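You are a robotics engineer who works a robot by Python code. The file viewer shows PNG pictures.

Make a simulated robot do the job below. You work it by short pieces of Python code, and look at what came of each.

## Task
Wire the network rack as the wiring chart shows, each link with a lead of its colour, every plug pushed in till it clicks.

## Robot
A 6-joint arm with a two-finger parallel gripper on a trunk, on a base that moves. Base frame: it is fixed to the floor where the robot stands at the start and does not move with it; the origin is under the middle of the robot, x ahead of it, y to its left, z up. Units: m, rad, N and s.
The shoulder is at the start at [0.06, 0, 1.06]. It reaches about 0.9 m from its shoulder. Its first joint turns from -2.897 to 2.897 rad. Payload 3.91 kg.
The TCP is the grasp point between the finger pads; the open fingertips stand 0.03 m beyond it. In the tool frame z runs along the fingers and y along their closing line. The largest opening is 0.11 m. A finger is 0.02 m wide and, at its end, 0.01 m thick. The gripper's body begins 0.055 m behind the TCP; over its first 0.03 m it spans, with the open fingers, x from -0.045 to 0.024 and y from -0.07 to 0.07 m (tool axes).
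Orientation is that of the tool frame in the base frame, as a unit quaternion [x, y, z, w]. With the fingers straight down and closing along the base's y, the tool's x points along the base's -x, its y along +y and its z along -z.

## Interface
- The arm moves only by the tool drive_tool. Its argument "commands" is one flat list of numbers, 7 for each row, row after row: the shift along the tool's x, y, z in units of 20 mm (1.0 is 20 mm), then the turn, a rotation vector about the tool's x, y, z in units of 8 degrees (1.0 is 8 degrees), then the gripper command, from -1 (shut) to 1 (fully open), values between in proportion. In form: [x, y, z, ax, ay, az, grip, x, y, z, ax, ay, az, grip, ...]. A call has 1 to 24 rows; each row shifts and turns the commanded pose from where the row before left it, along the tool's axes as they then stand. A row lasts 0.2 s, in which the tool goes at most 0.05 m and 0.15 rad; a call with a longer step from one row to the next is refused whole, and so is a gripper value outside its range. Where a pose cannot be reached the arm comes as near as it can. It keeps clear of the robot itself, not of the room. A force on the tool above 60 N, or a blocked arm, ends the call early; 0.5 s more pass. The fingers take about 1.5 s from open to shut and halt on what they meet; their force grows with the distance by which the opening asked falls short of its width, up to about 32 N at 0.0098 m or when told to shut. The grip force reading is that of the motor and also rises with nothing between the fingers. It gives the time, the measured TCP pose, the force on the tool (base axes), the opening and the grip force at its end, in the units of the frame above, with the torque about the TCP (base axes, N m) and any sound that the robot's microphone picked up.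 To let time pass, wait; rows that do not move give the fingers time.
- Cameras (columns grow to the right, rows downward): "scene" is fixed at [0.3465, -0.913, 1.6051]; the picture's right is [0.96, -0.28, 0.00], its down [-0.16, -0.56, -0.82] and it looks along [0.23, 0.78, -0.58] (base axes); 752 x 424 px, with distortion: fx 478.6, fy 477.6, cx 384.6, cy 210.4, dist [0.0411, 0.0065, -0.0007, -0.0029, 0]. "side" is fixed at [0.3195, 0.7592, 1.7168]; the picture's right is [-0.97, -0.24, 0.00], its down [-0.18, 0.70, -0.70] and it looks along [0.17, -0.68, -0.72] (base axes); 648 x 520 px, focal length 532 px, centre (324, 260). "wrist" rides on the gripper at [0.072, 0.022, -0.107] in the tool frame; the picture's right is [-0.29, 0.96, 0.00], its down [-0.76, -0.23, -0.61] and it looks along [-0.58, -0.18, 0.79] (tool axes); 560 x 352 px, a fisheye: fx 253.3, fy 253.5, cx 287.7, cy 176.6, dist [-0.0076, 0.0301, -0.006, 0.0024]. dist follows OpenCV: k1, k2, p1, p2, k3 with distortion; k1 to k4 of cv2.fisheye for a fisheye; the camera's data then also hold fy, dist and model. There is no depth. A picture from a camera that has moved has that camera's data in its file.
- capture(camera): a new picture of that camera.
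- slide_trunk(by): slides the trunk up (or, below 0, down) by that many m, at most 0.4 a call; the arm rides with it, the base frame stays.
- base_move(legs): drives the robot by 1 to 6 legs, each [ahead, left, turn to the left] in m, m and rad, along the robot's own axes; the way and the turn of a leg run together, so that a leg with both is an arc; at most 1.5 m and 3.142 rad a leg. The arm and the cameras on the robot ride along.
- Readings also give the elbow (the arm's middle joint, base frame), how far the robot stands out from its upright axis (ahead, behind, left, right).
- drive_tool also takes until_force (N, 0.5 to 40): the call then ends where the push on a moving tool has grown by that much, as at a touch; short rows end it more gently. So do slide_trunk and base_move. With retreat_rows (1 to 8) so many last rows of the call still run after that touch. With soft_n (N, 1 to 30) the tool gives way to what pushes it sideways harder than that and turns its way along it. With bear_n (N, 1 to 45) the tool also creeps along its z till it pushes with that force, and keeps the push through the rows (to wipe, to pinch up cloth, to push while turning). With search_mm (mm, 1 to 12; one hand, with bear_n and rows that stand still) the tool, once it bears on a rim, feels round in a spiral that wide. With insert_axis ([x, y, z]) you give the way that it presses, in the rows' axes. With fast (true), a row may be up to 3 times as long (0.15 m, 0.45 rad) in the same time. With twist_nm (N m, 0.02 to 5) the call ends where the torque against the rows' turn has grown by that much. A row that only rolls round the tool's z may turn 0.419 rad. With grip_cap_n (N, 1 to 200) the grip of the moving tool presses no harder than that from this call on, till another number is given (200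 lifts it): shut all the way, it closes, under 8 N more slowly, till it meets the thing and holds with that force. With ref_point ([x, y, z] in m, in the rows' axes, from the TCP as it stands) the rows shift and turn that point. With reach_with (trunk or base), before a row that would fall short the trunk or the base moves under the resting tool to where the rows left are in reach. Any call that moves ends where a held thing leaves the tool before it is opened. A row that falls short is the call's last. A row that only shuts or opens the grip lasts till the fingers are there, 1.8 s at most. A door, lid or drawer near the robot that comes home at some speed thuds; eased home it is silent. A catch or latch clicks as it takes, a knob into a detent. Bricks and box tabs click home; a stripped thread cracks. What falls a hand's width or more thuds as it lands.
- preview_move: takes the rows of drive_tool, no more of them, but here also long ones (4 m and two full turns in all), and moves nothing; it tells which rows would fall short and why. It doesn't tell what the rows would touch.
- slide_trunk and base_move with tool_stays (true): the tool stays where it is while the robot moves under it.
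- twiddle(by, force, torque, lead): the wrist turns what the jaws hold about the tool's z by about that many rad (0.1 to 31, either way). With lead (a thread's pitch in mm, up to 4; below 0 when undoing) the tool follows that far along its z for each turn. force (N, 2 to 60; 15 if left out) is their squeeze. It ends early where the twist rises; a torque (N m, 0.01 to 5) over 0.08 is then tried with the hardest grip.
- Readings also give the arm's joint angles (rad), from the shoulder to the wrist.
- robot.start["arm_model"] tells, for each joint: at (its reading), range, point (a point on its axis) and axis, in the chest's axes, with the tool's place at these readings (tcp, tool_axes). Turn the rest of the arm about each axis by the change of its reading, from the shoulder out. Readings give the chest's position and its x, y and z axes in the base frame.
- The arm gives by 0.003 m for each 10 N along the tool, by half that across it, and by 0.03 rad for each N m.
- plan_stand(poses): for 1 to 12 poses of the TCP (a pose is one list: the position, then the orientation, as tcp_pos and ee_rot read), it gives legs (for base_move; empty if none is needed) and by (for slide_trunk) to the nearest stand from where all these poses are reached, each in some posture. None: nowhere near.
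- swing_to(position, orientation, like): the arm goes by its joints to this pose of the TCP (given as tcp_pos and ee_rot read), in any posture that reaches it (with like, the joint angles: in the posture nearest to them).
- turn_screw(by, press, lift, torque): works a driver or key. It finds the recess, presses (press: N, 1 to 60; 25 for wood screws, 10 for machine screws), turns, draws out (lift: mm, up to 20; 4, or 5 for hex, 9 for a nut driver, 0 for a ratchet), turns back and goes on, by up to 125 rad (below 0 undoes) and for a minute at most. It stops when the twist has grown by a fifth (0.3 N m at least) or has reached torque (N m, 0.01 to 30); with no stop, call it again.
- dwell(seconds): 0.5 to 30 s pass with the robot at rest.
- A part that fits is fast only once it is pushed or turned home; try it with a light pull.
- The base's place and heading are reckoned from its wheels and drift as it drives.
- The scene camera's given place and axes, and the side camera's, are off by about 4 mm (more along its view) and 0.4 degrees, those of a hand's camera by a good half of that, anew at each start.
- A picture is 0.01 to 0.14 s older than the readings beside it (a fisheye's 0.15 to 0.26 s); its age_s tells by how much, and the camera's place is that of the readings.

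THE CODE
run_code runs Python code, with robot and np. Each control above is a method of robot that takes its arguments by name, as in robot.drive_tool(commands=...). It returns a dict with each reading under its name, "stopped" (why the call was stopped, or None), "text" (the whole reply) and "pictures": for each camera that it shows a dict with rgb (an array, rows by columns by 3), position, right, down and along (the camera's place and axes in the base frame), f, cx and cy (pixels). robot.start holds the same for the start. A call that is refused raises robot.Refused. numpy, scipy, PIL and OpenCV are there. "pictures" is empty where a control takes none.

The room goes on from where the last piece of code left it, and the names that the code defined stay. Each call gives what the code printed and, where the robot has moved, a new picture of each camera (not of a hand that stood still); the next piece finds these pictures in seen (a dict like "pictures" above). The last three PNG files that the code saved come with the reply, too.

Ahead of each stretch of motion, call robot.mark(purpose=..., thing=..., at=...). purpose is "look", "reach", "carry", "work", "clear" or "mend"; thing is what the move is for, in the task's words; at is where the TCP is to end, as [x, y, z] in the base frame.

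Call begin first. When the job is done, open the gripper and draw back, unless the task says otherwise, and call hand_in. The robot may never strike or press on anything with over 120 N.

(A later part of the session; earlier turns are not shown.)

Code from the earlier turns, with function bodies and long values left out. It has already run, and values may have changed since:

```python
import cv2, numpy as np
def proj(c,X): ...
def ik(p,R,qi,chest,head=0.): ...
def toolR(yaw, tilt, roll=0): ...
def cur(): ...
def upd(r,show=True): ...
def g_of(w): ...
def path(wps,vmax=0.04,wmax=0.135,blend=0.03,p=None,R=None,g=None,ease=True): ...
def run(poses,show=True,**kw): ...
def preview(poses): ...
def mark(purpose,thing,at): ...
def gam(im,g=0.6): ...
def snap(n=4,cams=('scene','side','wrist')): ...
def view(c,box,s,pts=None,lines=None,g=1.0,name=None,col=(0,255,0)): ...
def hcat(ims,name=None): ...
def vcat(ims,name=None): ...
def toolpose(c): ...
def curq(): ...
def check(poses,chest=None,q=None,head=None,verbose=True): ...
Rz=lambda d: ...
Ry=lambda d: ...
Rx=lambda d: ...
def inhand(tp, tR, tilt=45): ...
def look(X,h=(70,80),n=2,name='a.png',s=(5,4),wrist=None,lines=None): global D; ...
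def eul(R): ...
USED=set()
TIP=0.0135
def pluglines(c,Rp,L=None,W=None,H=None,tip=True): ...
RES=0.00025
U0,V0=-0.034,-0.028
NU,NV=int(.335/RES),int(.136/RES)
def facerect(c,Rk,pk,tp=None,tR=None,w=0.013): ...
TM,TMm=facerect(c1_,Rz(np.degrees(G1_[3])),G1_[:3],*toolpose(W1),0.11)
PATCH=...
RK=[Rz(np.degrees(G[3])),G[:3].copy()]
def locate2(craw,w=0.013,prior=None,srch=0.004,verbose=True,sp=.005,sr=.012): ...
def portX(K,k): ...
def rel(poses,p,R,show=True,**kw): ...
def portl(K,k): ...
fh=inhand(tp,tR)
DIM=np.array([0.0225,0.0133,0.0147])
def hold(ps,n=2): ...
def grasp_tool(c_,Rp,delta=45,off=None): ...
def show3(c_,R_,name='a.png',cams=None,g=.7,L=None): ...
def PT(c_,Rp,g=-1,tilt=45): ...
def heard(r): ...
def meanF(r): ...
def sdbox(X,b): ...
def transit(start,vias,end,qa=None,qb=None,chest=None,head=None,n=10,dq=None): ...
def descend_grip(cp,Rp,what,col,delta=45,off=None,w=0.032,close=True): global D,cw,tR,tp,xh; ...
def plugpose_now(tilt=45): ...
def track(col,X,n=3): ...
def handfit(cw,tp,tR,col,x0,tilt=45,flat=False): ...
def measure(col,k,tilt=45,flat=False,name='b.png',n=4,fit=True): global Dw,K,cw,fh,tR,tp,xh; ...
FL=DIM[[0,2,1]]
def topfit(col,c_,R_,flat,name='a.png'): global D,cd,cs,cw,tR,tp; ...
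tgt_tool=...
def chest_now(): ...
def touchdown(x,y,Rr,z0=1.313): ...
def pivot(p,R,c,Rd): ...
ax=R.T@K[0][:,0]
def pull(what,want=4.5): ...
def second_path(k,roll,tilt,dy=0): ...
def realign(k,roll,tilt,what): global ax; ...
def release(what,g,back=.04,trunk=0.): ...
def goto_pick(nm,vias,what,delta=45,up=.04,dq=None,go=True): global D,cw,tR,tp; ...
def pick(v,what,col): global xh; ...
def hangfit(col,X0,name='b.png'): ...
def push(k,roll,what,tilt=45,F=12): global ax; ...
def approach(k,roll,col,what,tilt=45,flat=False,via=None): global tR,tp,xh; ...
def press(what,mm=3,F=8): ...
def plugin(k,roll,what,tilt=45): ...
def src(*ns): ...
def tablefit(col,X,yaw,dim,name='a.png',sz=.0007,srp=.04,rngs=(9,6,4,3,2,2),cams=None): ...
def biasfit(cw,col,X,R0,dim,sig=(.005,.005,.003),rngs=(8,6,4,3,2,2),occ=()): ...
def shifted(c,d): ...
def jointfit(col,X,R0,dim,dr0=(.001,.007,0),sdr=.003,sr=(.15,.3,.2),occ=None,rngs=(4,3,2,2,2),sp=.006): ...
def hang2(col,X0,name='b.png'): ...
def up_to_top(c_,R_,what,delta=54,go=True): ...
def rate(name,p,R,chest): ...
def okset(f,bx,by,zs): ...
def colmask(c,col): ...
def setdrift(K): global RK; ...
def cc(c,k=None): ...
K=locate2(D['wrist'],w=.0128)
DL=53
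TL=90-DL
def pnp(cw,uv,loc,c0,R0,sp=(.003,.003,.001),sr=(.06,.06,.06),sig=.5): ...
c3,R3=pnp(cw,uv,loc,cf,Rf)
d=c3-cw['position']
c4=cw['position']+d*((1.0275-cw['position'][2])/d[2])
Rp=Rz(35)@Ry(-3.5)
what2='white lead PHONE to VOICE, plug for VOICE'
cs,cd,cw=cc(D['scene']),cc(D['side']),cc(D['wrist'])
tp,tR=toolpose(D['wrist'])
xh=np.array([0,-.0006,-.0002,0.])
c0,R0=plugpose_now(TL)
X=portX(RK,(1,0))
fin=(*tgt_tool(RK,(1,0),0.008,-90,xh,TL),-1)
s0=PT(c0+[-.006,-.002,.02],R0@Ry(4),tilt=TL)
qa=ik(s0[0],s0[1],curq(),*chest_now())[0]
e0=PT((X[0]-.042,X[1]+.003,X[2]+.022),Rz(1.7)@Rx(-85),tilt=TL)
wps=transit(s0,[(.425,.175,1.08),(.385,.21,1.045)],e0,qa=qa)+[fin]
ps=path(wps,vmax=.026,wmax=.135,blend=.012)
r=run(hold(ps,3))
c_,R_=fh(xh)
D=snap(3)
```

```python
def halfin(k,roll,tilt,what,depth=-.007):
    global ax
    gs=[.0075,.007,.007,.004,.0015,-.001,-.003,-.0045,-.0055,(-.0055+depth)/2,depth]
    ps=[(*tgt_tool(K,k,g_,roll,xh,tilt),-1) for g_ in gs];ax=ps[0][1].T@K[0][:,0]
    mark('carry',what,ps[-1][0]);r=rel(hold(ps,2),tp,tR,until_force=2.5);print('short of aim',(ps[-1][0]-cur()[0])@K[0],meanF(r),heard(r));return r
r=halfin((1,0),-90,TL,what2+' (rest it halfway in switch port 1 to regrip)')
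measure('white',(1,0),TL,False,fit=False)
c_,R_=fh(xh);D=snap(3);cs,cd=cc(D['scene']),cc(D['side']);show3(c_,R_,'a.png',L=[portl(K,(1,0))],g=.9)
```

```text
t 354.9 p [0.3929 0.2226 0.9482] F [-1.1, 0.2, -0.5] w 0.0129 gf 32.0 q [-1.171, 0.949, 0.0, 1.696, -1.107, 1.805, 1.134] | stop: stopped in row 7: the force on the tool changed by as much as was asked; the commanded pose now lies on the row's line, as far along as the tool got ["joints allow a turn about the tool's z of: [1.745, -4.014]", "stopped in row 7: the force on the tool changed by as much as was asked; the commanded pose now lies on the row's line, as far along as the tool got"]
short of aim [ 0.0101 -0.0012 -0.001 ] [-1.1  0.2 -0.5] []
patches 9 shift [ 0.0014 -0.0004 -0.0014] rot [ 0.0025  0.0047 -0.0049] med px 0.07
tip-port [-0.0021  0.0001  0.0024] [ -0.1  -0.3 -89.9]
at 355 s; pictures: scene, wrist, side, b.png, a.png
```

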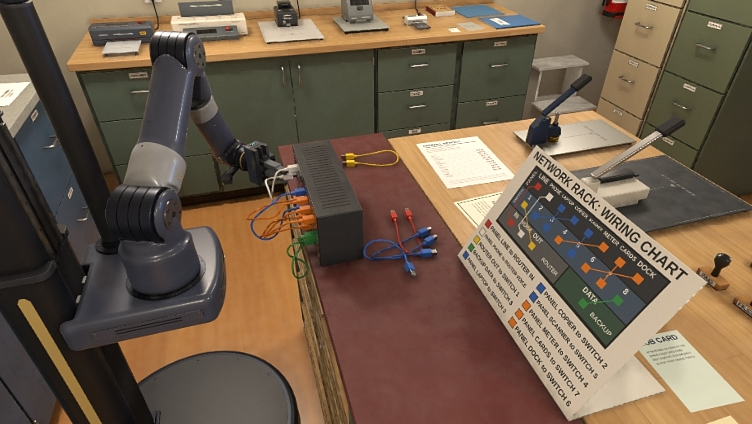

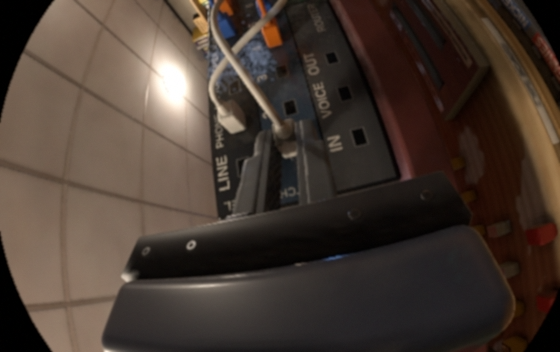

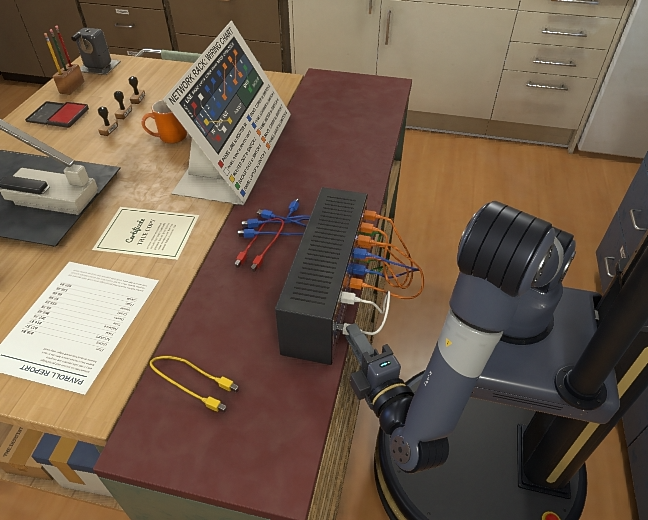

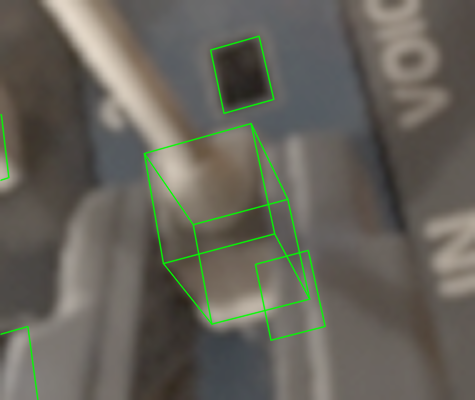

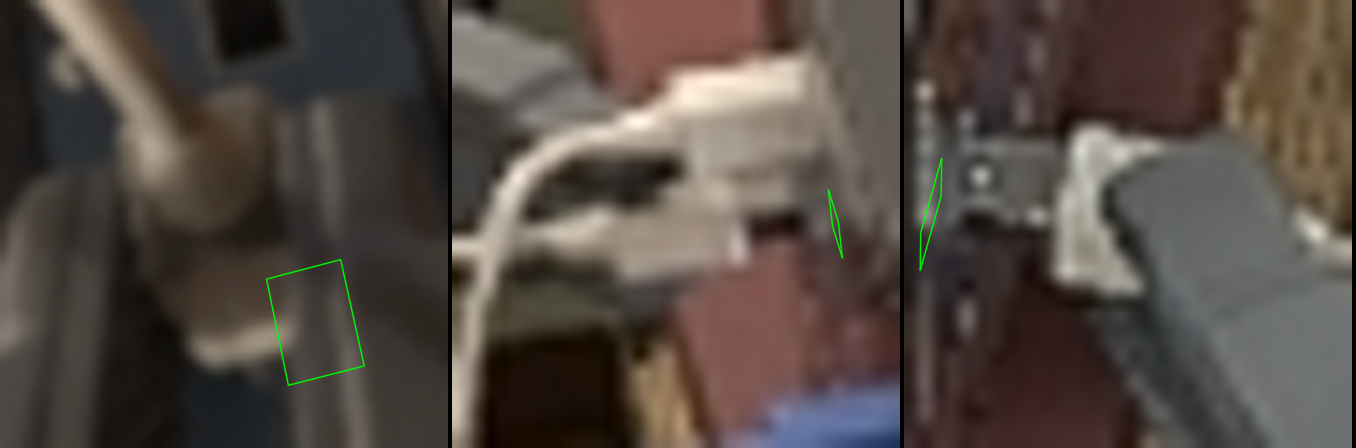

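```python
def halfin(k,roll,tilt,what,depth=-.0055,g0_=.007):
    global ax
    gs=[g0_,g0_,g0_]+([.004] if g0_>.005 else [])+[.002,0,-.002,-.0035,(-.0035+depth)/2,depth]
    ps=[(*tgt_tool(K,k,g_,roll,xh,tilt),-1) for g_ in gs];ax=ps[0][1].T@K[0][:,0]
    mark('carry',what,ps[-1][0]);r=rel(hold(ps,2),tp,tR,until_force=3);print('short of aim',(ps[-1][0]-cur()[0])@K[0],meanF(r),heard(r));return r
measure('white',(1,0),TL,False,fit=False)
r=halfin((1,0),-90,TL,what2+' (rest it halfway in switch port 1 to regrip)',g0_=.004)
measure('white',(1,0),TL,False,fit=False)
c_,R_=fh(xh);D=snap(3);cs,cd=cc(D['scene']),cc(D['side']);show3(c_,R_,'a.png',L=[portl(K,(1,0))],g=.9)
```

```text
patches 9 shift [ 0.0014 -0.0004 -0.0014] rot [ 0.0025  0.0048 -0.0048] med px 0.07
tip-port [-0.0021  0.0001  0.0024] [ -0.1  -0.3 -89.9]
t 356.6 p [0.3936 0.2221 0.9466] F [0.6, 0.0, -2.1] w 0.0129 gf 31.6 q [-1.169, 0.953, 0.0, 1.693, -1.107, 1.799, 1.122] | stop: stopped in row 6: the force on the tool changed by as much as was asked; the commanded pose now lies on the row's line, as far along as the tool got ["joints allow a turn about the tool's z of: [1.745, -4.014]", "stopped in row 6: the force on the tool changed by as much as was asked; the commanded pose now lies on the row's line, as far along as the tool got"]
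short of aim [ 0.0075 -0.0002 -0.0021] [ 0.6  0.  -2.1] []
patches 9 shift [0.001  0.0005 0.001 ] rot [ 0.0032  0.0057 -0.0036] med px 0.1
tip-port [-0.0012  0.0003 -0.    ] [ -0.    0.5 -90.1]
at 357 s; pictures: scene, wrist, side, b.png, a.png
```

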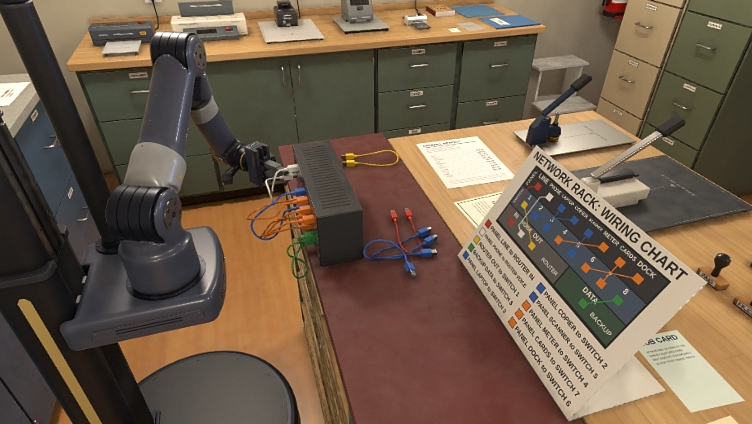

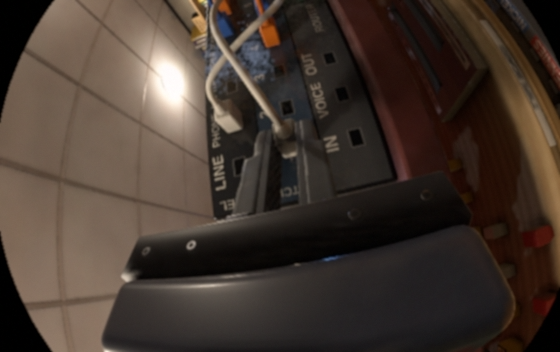

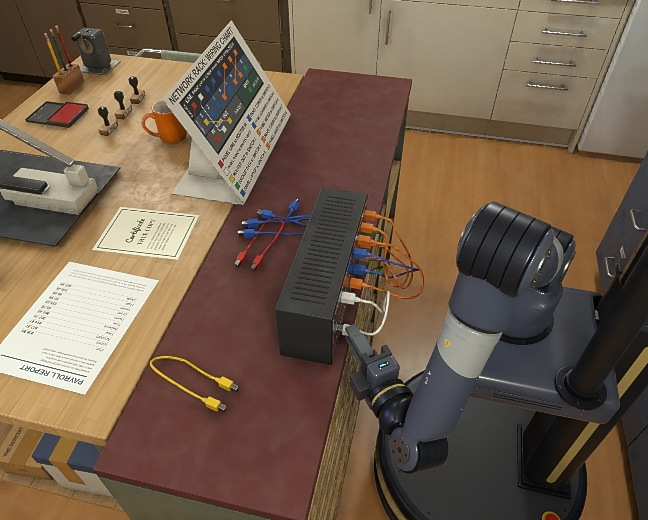

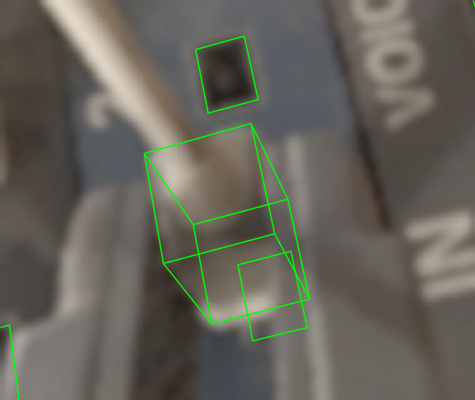

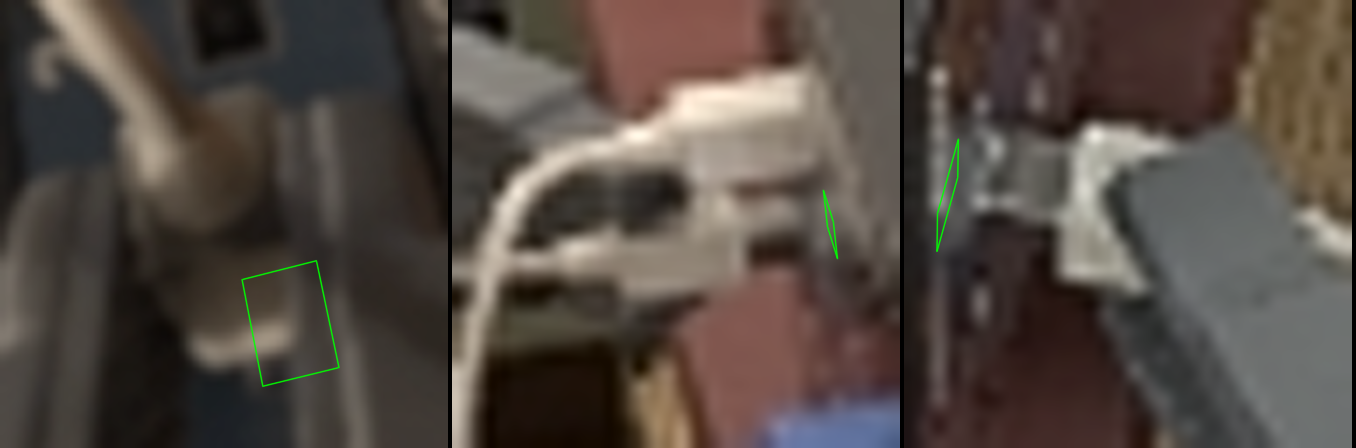

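```python
gs=[.0005,-.001,-.0025,-.004,-.005]
ps=[(*tgt_tool(K,(1,0),g_,-90,xh,TL),-1) for g_ in gs]
mark('carry',what2+' (rest it halfway in switch port 1 to regrip)',ps[-1][0]);r=rel(hold(ps,3),tp,tR,until_force=9);print('short of aim',(ps[-1][0]-cur()[0])@K[0],meanF(r),heard(r),r['wrist_torque'])
measure('white',(1,0),TL,False,fit=False)
c_,R_=fh(xh);D=snap(3);cs,cd=cc(D['scene']),cc(D['side']);show3(c_,R_,'a.png',L=[portl(K,(1,0))],g=.9)
```

```text
t 358.4 p [0.3991 0.2222 0.9461] F [-3.6, 1.4, -2.9] w 0.0129 gf 31.5 q [-1.159, 0.956, 0.0, 1.689, -1.121, 1.794, 1.129] | stop: None ['mean force: [-4.18, 1.01, -3.14]', "joints allow a turn about the tool's z of: [1.745, -4.014]"]
short of aim [0.001  0.0007 0.0009] [-4.18  1.01 -3.14] [] [0.07, 0.12, 0.01]
patches 9 shift [ 0.0012  0.0001 -0.0005] rot [ 0.0019  0.004  -0.0043] med px 0.09
tip-port [ 0.0039  0.0005 -0.0001] [  0.2  -0.  -89.8]
at 358 s; pictures: scene, wrist, side, b.png, a.png
```

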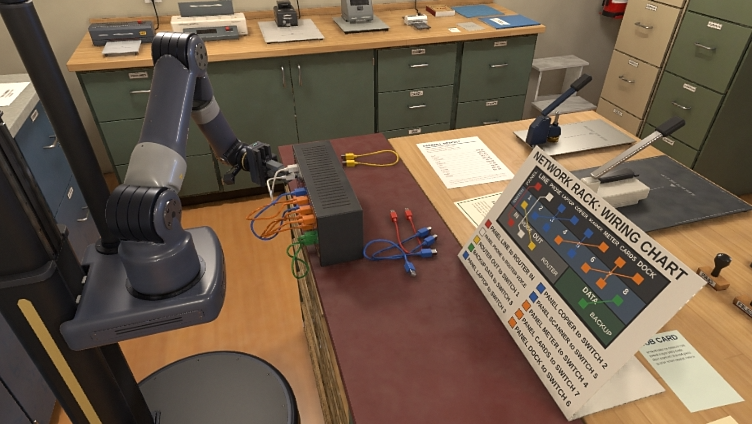

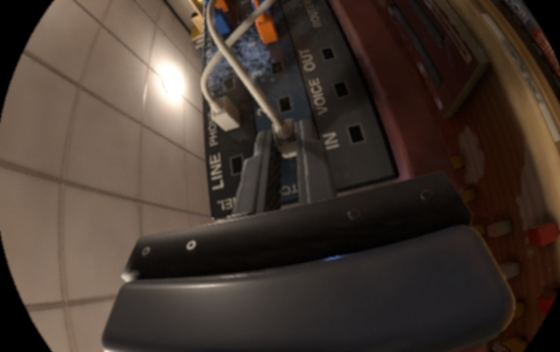

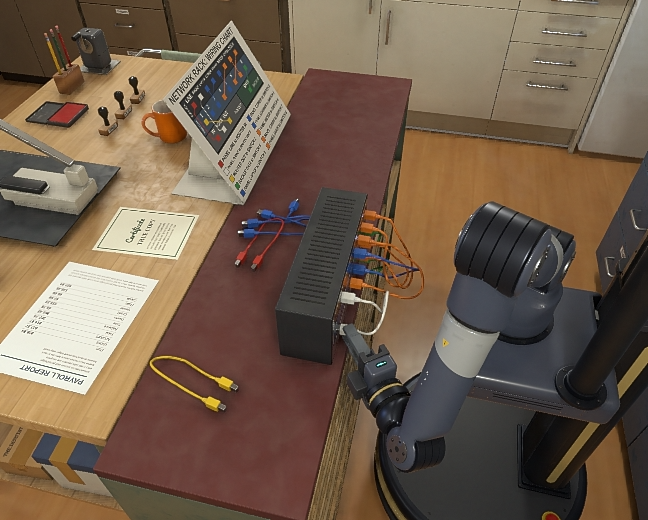

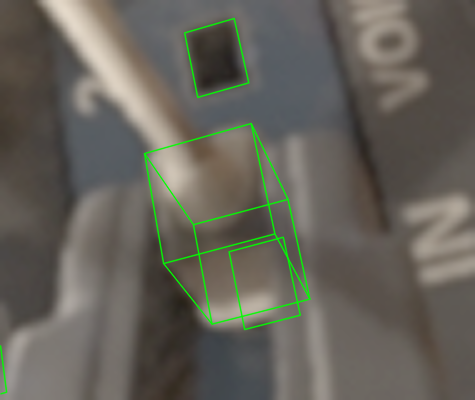

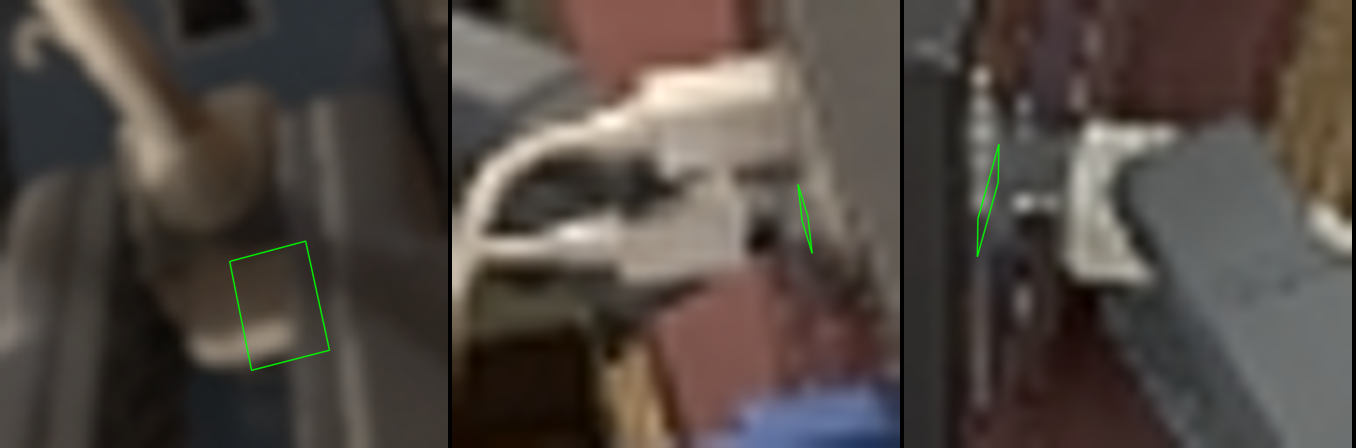

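```python
def regrip_path(c_,tilt0,roll0,delta1,w=.034,off=(-.001,0,.001)):
    p,R=cur();g=g_of(w);ps=[];n=int(np.ceil(abs(roll0)/7.2))+1
    u=np.ones(n);u[0]=.5;u[-1]=.5
    for t in np.cumsum(u)/u.sum():
        Rp=K[0]@Rx(roll0*(1-t));ps.append((*grasp_tool(c_,Rp,(90-tilt0)*(1-t)+delta1*t,np.array(off)*t),g))
    return ps
pa=(*tgt_tool(K,(1,0),-.0062,-90,xh,TL),-1)
cfix=portX(K,(1,0))-K[0][:,0]*(TIP+DIM[0]/2-.0052)
ps=regrip_path(cfix,TL,-90,35);o=check(ps);print(cur()[0],ps[0][0]);preview(ps)
if o['err']<1e-3:
    mark('work',what2+' (regrip upright)',ps[-1][0])
    r=rel([pa,pa,(pa[0],pa[1],g_of(.034))],tp,tR);print(heard(r))
    measure('white',(1,0),TL,False,fit=False)
```

```text
{'n': 14, 'err': np.float64(0.0), 'elbx': np.float64(0.097), 'step': array([0.02, 0.07, 0.05, 0.13, 0.09, 0.19]), 'marg': array([1.7 , 1.13, 0.35, 1.2 , 0.25, 0.57]), 'q': array([-1.01,  0.28,  2.3 , -1.66,  0.76,  2.44]), 'minq5': np.float64(0.67), 'clr': {('rack', 'fing'): (0.013, 0), ('table', 'body'): (0.029, 0)}}
[0.3991 0.2222 0.9461] [0.4003 0.2212 0.9466]
14 every row is in reach
t 359.2 p [0.4023 0.2225 0.9474] F [-0.3, 0.3, 0.5] w 0.0338 gf 0.1 q [-1.148, 0.96, 0.0, 1.677, -1.126, 1.803, 1.117] | stop: None ['mean force: [-2.71, 0.24, -1.31]', "joints allow a turn about the tool's z of: [1.745, -4.014]"]
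[]
patches 10 shift [ 0.0038 -0.0001 -0.0007] rot [0.0026 0.0095 0.0004] med px 0.1
tip-port [ 0.0067 -0.0002  0.0007] [ -0.6  -0.3 -90.2]
at 359 s; pictures: scene, wrist, side, b.png
```

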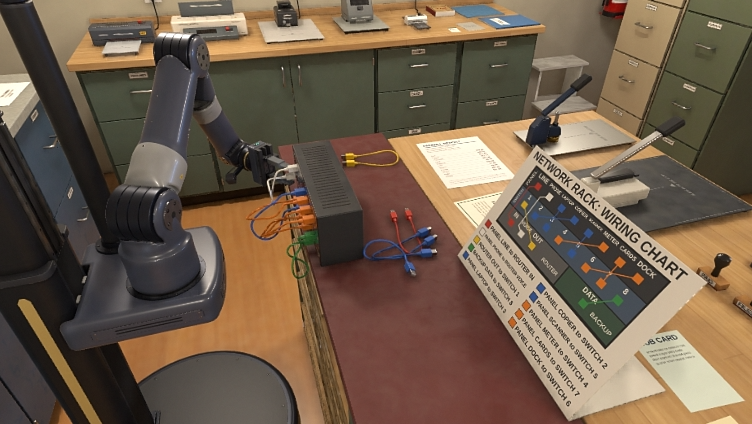

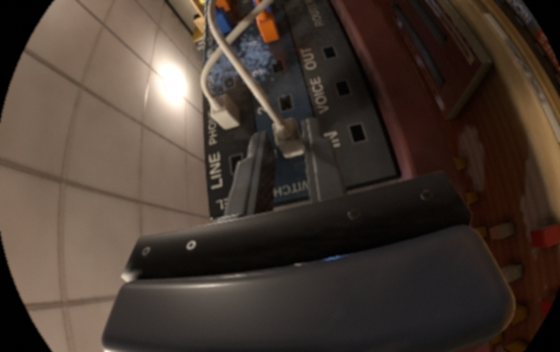

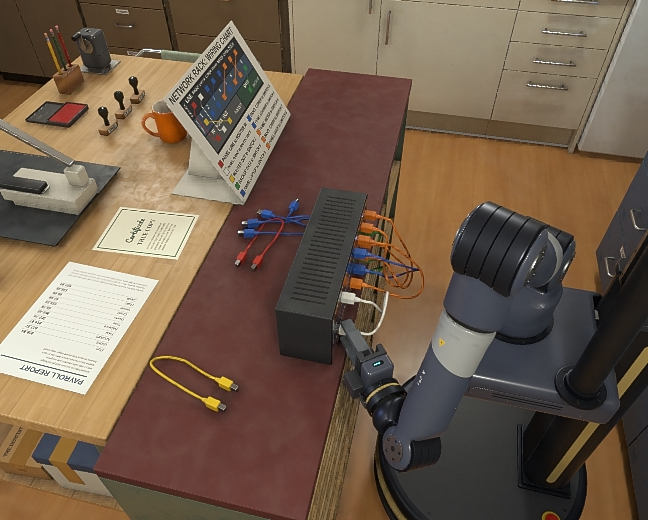

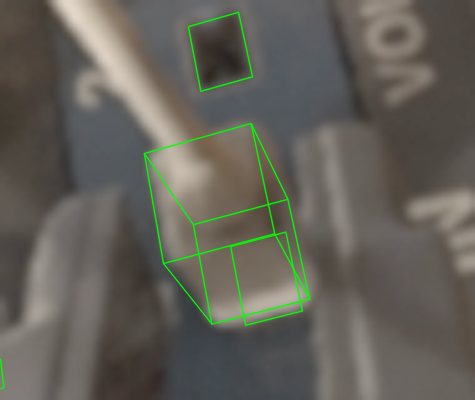

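```python
cfix=portX(K,(1,0))-K[0][:,0]*(TIP+DIM[0]/2-.0055)
ps=regrip_path(cfix,TL,-90,35);mark('reach',what2+' (regrip upright)',ps[-1][0]);r=rel(hold(ps,3),tp,tR);print(meanF(r))
TL=55;xh=np.array([.001,-.001,0,0.])
D=snap(4);cs,cd,cw=cc(D['scene']),cc(D['side']),cc(D['wrist']);tp,tR=toolpose(D['wrist']);USED.add((1,0));K=locate2(D['wrist'],w=.034);USED.discard((1,0))
cfix=portX(K,(1,0))-K[0][:,0]*(TIP+DIM[0]/2-.0055);c_,R_=inhand(tp,tR,TL)(xh);print('plug - grip point',K[0].T@(cfix-c_),eul(K[0].T@R_))
show3(cfix,K[0],'a.png',L=pluglines(cfix,K[0],*FL,tip=False),g=.9)
```

```text
t 362.7 p [0.3946 0.1992 0.9666] F [-0.6, 0.0, 0.0] w 0.0338 gf 0.1 q [-1.011, 0.265, 0.0, 2.3, -1.66, 0.754, 2.414] | stop: None ['mean force: [0.17, -0.16, 0.01]', "joints allow a turn about the tool's z of: [0.524, -5.411]"]
[ 0.17 -0.16  0.01]
patches 11 shift [-0.0006  0.0011  0.0007] rot [-0.0012 -0.0111 -0.0065] med px 0.12
plug - grip point [-0.0007  0.0004 -0.0022] [0.8 1.  0.1]
at 363 s; pictures: scene, wrist, side, a.png
```

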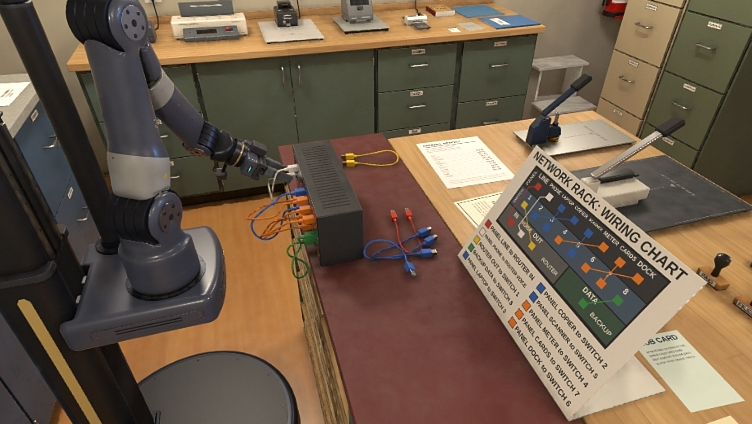

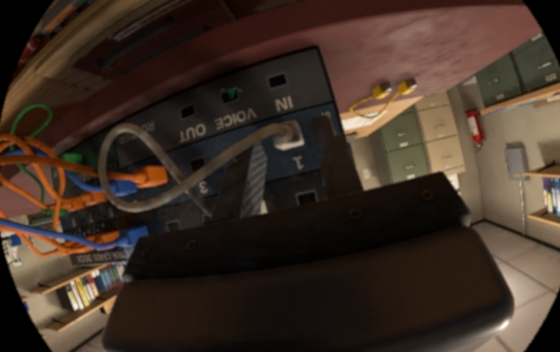

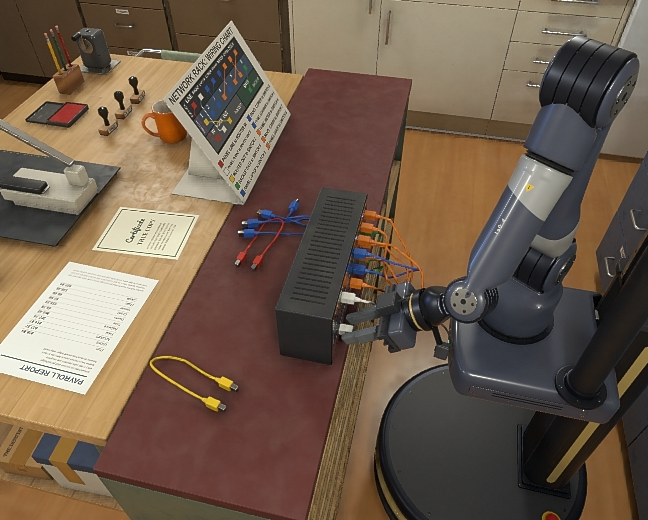

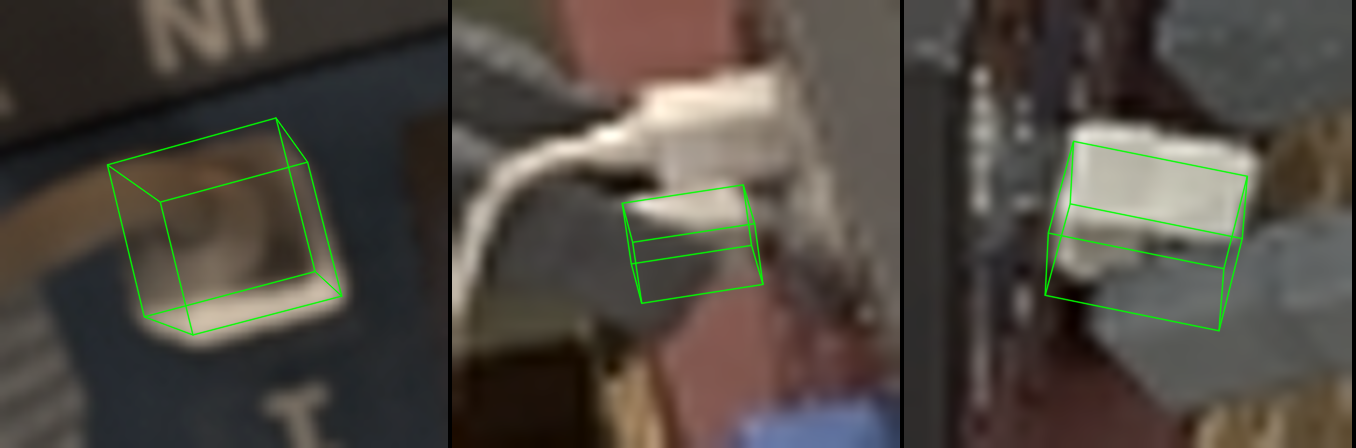

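```python
pg,Rg=grasp_tool(cfix+[0,0,.0005],K[0],35,np.array([-.001,0,.001]))
mark('reach',what2+' (regrip upright)',pg);r=rel([(pg,Rg,g_of(.034)),(pg,Rg,g_of(.034)),(pg,Rg,-1)],tp,tR);r=upd(robot.dwell(seconds=.5))
def calib_in_socket(k,depth,tilt):
    global D,cw,tp,tR,K,xh,fh
    D=snap(4,('wrist',));cw=cc(D['wrist']);tp,tR=toolpose(D['wrist']);USED.add(k);K=locate2(D['wrist'],w=.0147);USED.discard(k)
    c=portX(K,k)+K[0]@[0,-.0002,.0005]-K[0][:,0]*(TIP+DIM[0]/2-depth);Rp0=tR@toolR(0,tilt).T;d=Rp0.T@(c-tp-.03*tR[:,2]);e=eul(Rp0.T@K[0])
    xh=np.array([d[0],d[2],d[1],0.]);fh=inhand(tp,tR,tilt);print('xh from socket',xh,'rack in hand',e)
    c_,R_=fh(xh);u=proj(cw,c_)[0];hcat([view(cw,(u[0]-30,u[1]-28,u[0]+30,u[1]+26),8,g=.6,lines=L) for L in(pluglines(c_,R_,*FL,tip=False),None)],'a.png')
calib_in_socket((1,0),.0055,TL);print(handfit(cw,tp,tR,'white',xh,TL,True))
```

```text
t 364.0 p [0.3919 0.1985 0.9624] F [-0.4, 0.8, 0.0] w 0.0149 gf 32.0 q [-1.035, 0.291, 0.0, 2.3, -1.665, 0.794, 2.459] | stop: None ['mean force: [0.0, -0.21, 0.09]', "joints allow a turn about the tool's z of: [0.524, -5.411]"]
t 364.5 p [0.3919 0.1985 0.9624] F [-0.2, 0.5, 0.1] w 0.0149 gf 31.8 q [-1.035, 0.291, 0.0, 2.3, -1.665, 0.794, 2.459] | stop: None ['mean force: [-0.02, 0.18, -0.12]']
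patches 10 shift [ 0.0002  0.0012 -0.0002] rot [-0.0011 -0.0036 -0.0071] med px 0.12
xh from socket [ 0.0019 -0.0009 -0.0007  0.    ] rack in hand [ 0.1  0.6 -0.1]
xh [ 0.0019 -0.0008 -0.0003  0.    ] edge bias px 0.58 19
[ 0.0019 -0.0008 -0.0003  0.    ]
at 365 s; pictures: scene, wrist, side, a.png
```

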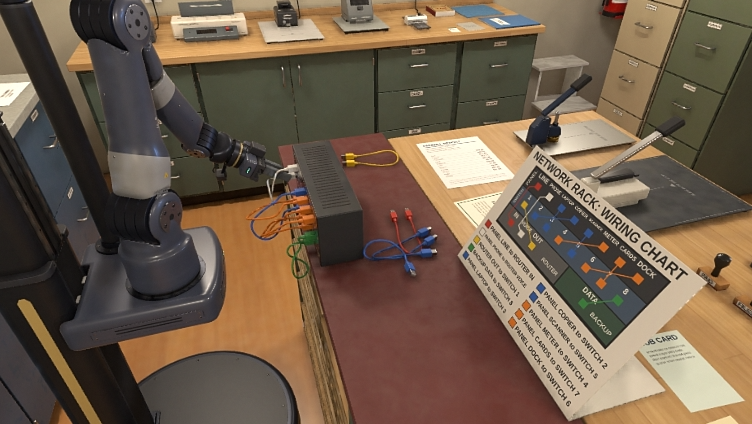

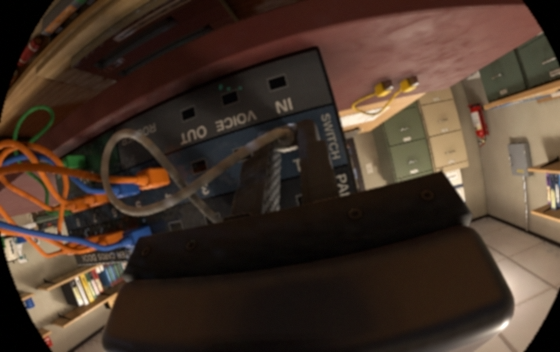

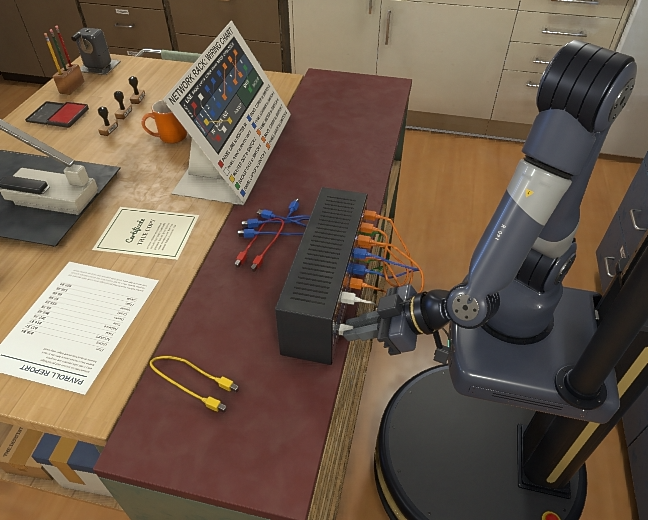

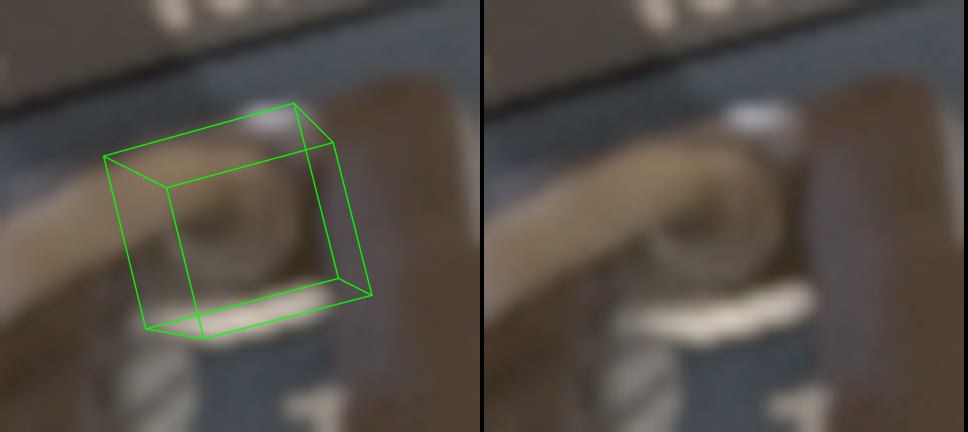

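```python
xh=np.array([.0019,-.0009,-.0005,0.]);k=(2,1)
w=[(*tgt_tool(K,(1,0),.004,0,xh,TL),-1),(*tgt_tool(K,(1,0),.014,0,xh,TL),-1)]
a=tgt_tool(K,k,.013,0,xh,TL);w2=[(a[0]+[0,.008,.006],a[1],-1),(*tgt_tool(K,k,.008,0,xh,TL),-1)]
ps=path(w,vmax=.007,ease=False,blend=.001,p=tp,R=tR)+path(w2,vmax=.016,blend=.006,p=w[-1][0],R=w[-1][1]);o=check(ps)
mark('carry',what2,w2[-1][0]);r=rel(hold(ps,3),tp,tR);print(meanF(r),heard(r))
measure('white',k,TL,True,fit=False);print(handfit(cw,tp,tR,'white',xh,TL,True))
look(np.array([.41,.16,.94]),h=(50,45),s=(6,5))
```

```text
{'n': 8, 'err': np.float64(0.0), 'elbx': np.float64(0.09), 'step': array([0.04, 0.04, 0.03, 0.1 , 0.01, 0.1 ]), 'marg': array([1.75, 1.63, 0.21, 0.9 , 1.17, 0.17]), 'q': array([-0.99,  0.43,  2.44, -1.96,  0.83,  2.83]), 'minq5': np.float64(0.7), 'clr': {('rack', 'fing'): (0.024, 0), ('table', 'fing'): (0.018, 7)}}
t 367.6 p [0.3815 0.1612 0.9203] F [0.1, 0.0, 0.1] w 0.0149 gf 32.2 q [-0.981, 0.422, 0.0, 2.433, -1.962, 0.829, 2.82] | stop: None ['mean force: [0.13, 0.12, -0.27]', "joints allow a turn about the tool's z of: [0.175, -5.76]"]
[ 0.13  0.12 -0.27] []
too few patches 2
tip-port [-0.0043  0.0017  0.0015] [-0.5 -0.5  0.1]
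xh [ 0.0019 -0.0008 -0.0003  0.    ] edge bias px 0.6 19
[ 0.0019 -0.0008 -0.0003  0.    ]
boxes (239, 140, 339, 230) (291, 260, 416, 373) second starts at 604
at 368 s; pictures: scene, wrist, side, b.png, a.png
```

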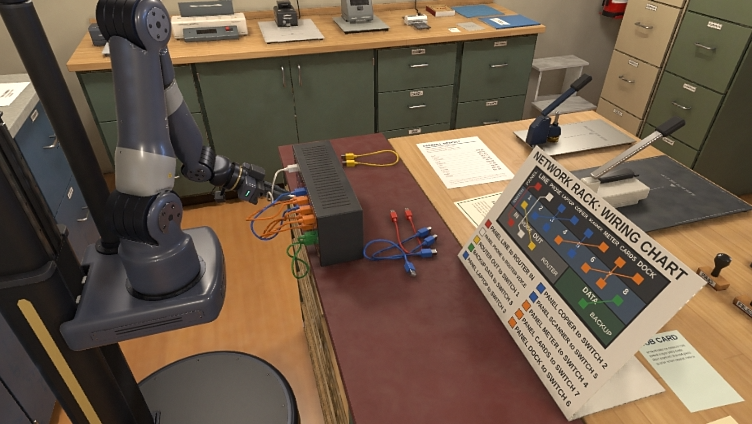

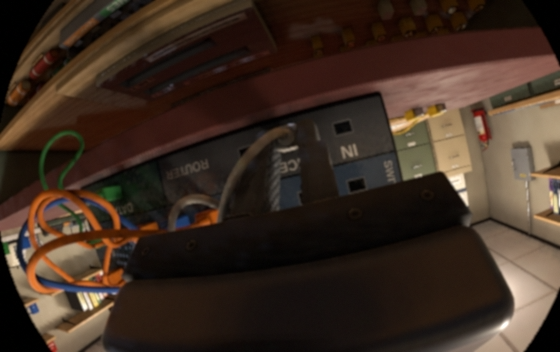

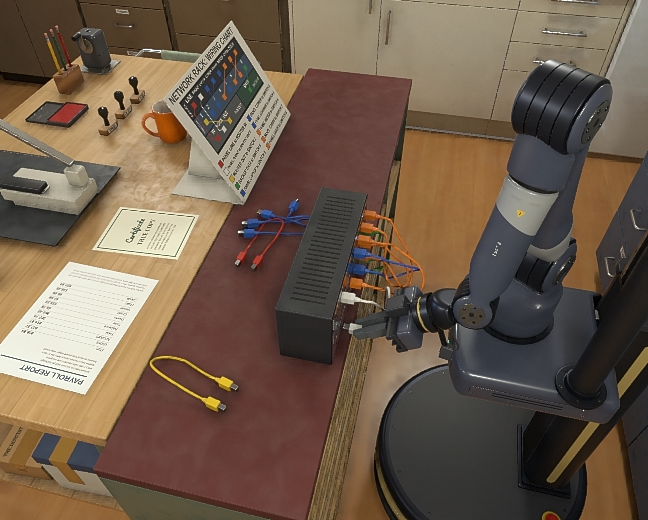

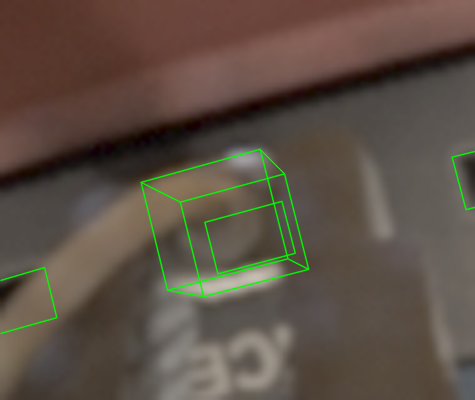

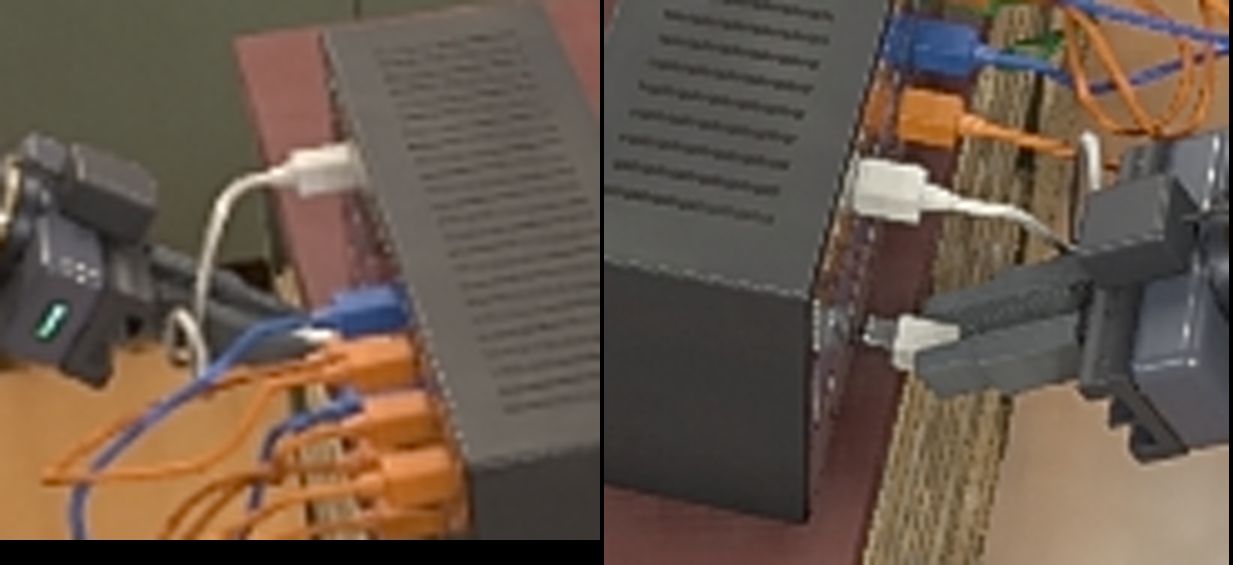

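```python
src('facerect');print(PATCH,U0,V0,RES,NU,NV)
im,m=facerect(cw,*RK,tp,tR,.013)
vcat([cv2.resize(gam(im,.6),None,fx=1,fy=1),cv2.resize(gam(im*m[...,None].astype(np.uint8),.6),None,fx=1,fy=1),gam(TM.astype(np.uint8),.6)],'a.png');print(im.shape)
```

```text
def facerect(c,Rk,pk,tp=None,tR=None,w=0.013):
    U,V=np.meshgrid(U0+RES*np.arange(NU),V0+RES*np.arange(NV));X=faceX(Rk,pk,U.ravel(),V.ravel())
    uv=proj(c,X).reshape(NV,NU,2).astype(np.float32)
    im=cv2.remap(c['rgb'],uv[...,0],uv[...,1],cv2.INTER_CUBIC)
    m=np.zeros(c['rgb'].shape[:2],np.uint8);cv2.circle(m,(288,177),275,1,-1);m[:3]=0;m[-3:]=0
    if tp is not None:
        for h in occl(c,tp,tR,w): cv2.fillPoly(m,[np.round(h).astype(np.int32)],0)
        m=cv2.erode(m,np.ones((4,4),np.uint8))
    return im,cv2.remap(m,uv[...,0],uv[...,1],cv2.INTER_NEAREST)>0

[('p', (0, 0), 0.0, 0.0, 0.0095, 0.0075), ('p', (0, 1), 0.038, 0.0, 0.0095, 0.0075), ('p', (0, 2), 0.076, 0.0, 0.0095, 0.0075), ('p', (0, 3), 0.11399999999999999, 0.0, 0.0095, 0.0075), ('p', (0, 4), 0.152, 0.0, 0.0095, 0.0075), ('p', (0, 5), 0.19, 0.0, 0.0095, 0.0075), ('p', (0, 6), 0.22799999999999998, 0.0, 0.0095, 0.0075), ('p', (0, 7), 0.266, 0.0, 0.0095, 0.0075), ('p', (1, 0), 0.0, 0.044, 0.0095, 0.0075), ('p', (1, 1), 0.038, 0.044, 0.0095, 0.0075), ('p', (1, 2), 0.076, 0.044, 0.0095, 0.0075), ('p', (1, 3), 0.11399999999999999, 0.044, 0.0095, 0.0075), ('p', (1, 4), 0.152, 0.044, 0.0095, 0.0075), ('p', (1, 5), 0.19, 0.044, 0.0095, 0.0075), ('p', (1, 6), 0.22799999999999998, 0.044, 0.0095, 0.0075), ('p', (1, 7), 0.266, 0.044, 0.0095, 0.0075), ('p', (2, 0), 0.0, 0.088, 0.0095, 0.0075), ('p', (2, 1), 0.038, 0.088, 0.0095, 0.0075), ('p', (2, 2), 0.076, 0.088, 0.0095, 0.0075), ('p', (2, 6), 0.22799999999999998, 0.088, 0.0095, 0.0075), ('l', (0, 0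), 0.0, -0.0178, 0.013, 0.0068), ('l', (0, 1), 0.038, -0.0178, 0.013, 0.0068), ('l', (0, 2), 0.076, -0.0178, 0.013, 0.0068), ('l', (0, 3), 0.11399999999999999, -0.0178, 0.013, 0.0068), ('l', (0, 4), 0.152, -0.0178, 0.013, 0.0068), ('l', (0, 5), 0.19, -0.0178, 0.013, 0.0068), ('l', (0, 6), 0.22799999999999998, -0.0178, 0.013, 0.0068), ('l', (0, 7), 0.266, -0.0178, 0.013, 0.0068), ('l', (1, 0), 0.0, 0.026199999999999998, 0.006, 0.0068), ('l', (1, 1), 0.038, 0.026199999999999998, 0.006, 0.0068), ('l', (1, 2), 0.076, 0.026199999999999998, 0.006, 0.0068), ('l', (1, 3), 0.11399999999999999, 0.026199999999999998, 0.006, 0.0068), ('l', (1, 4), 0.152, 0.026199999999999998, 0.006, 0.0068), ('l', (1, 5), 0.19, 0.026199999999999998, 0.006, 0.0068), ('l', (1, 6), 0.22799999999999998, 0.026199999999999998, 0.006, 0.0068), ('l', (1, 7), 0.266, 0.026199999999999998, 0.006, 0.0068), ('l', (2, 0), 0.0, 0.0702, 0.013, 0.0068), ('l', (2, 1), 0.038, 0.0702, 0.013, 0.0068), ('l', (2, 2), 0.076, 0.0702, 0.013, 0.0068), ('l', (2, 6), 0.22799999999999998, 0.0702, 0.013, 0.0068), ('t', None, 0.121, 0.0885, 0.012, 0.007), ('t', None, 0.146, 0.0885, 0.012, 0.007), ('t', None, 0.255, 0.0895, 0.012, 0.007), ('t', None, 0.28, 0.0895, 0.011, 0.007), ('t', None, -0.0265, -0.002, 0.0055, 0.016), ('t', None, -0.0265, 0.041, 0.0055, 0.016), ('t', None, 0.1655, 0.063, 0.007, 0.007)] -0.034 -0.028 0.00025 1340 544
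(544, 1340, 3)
at 368 s; pictures: a.png
```

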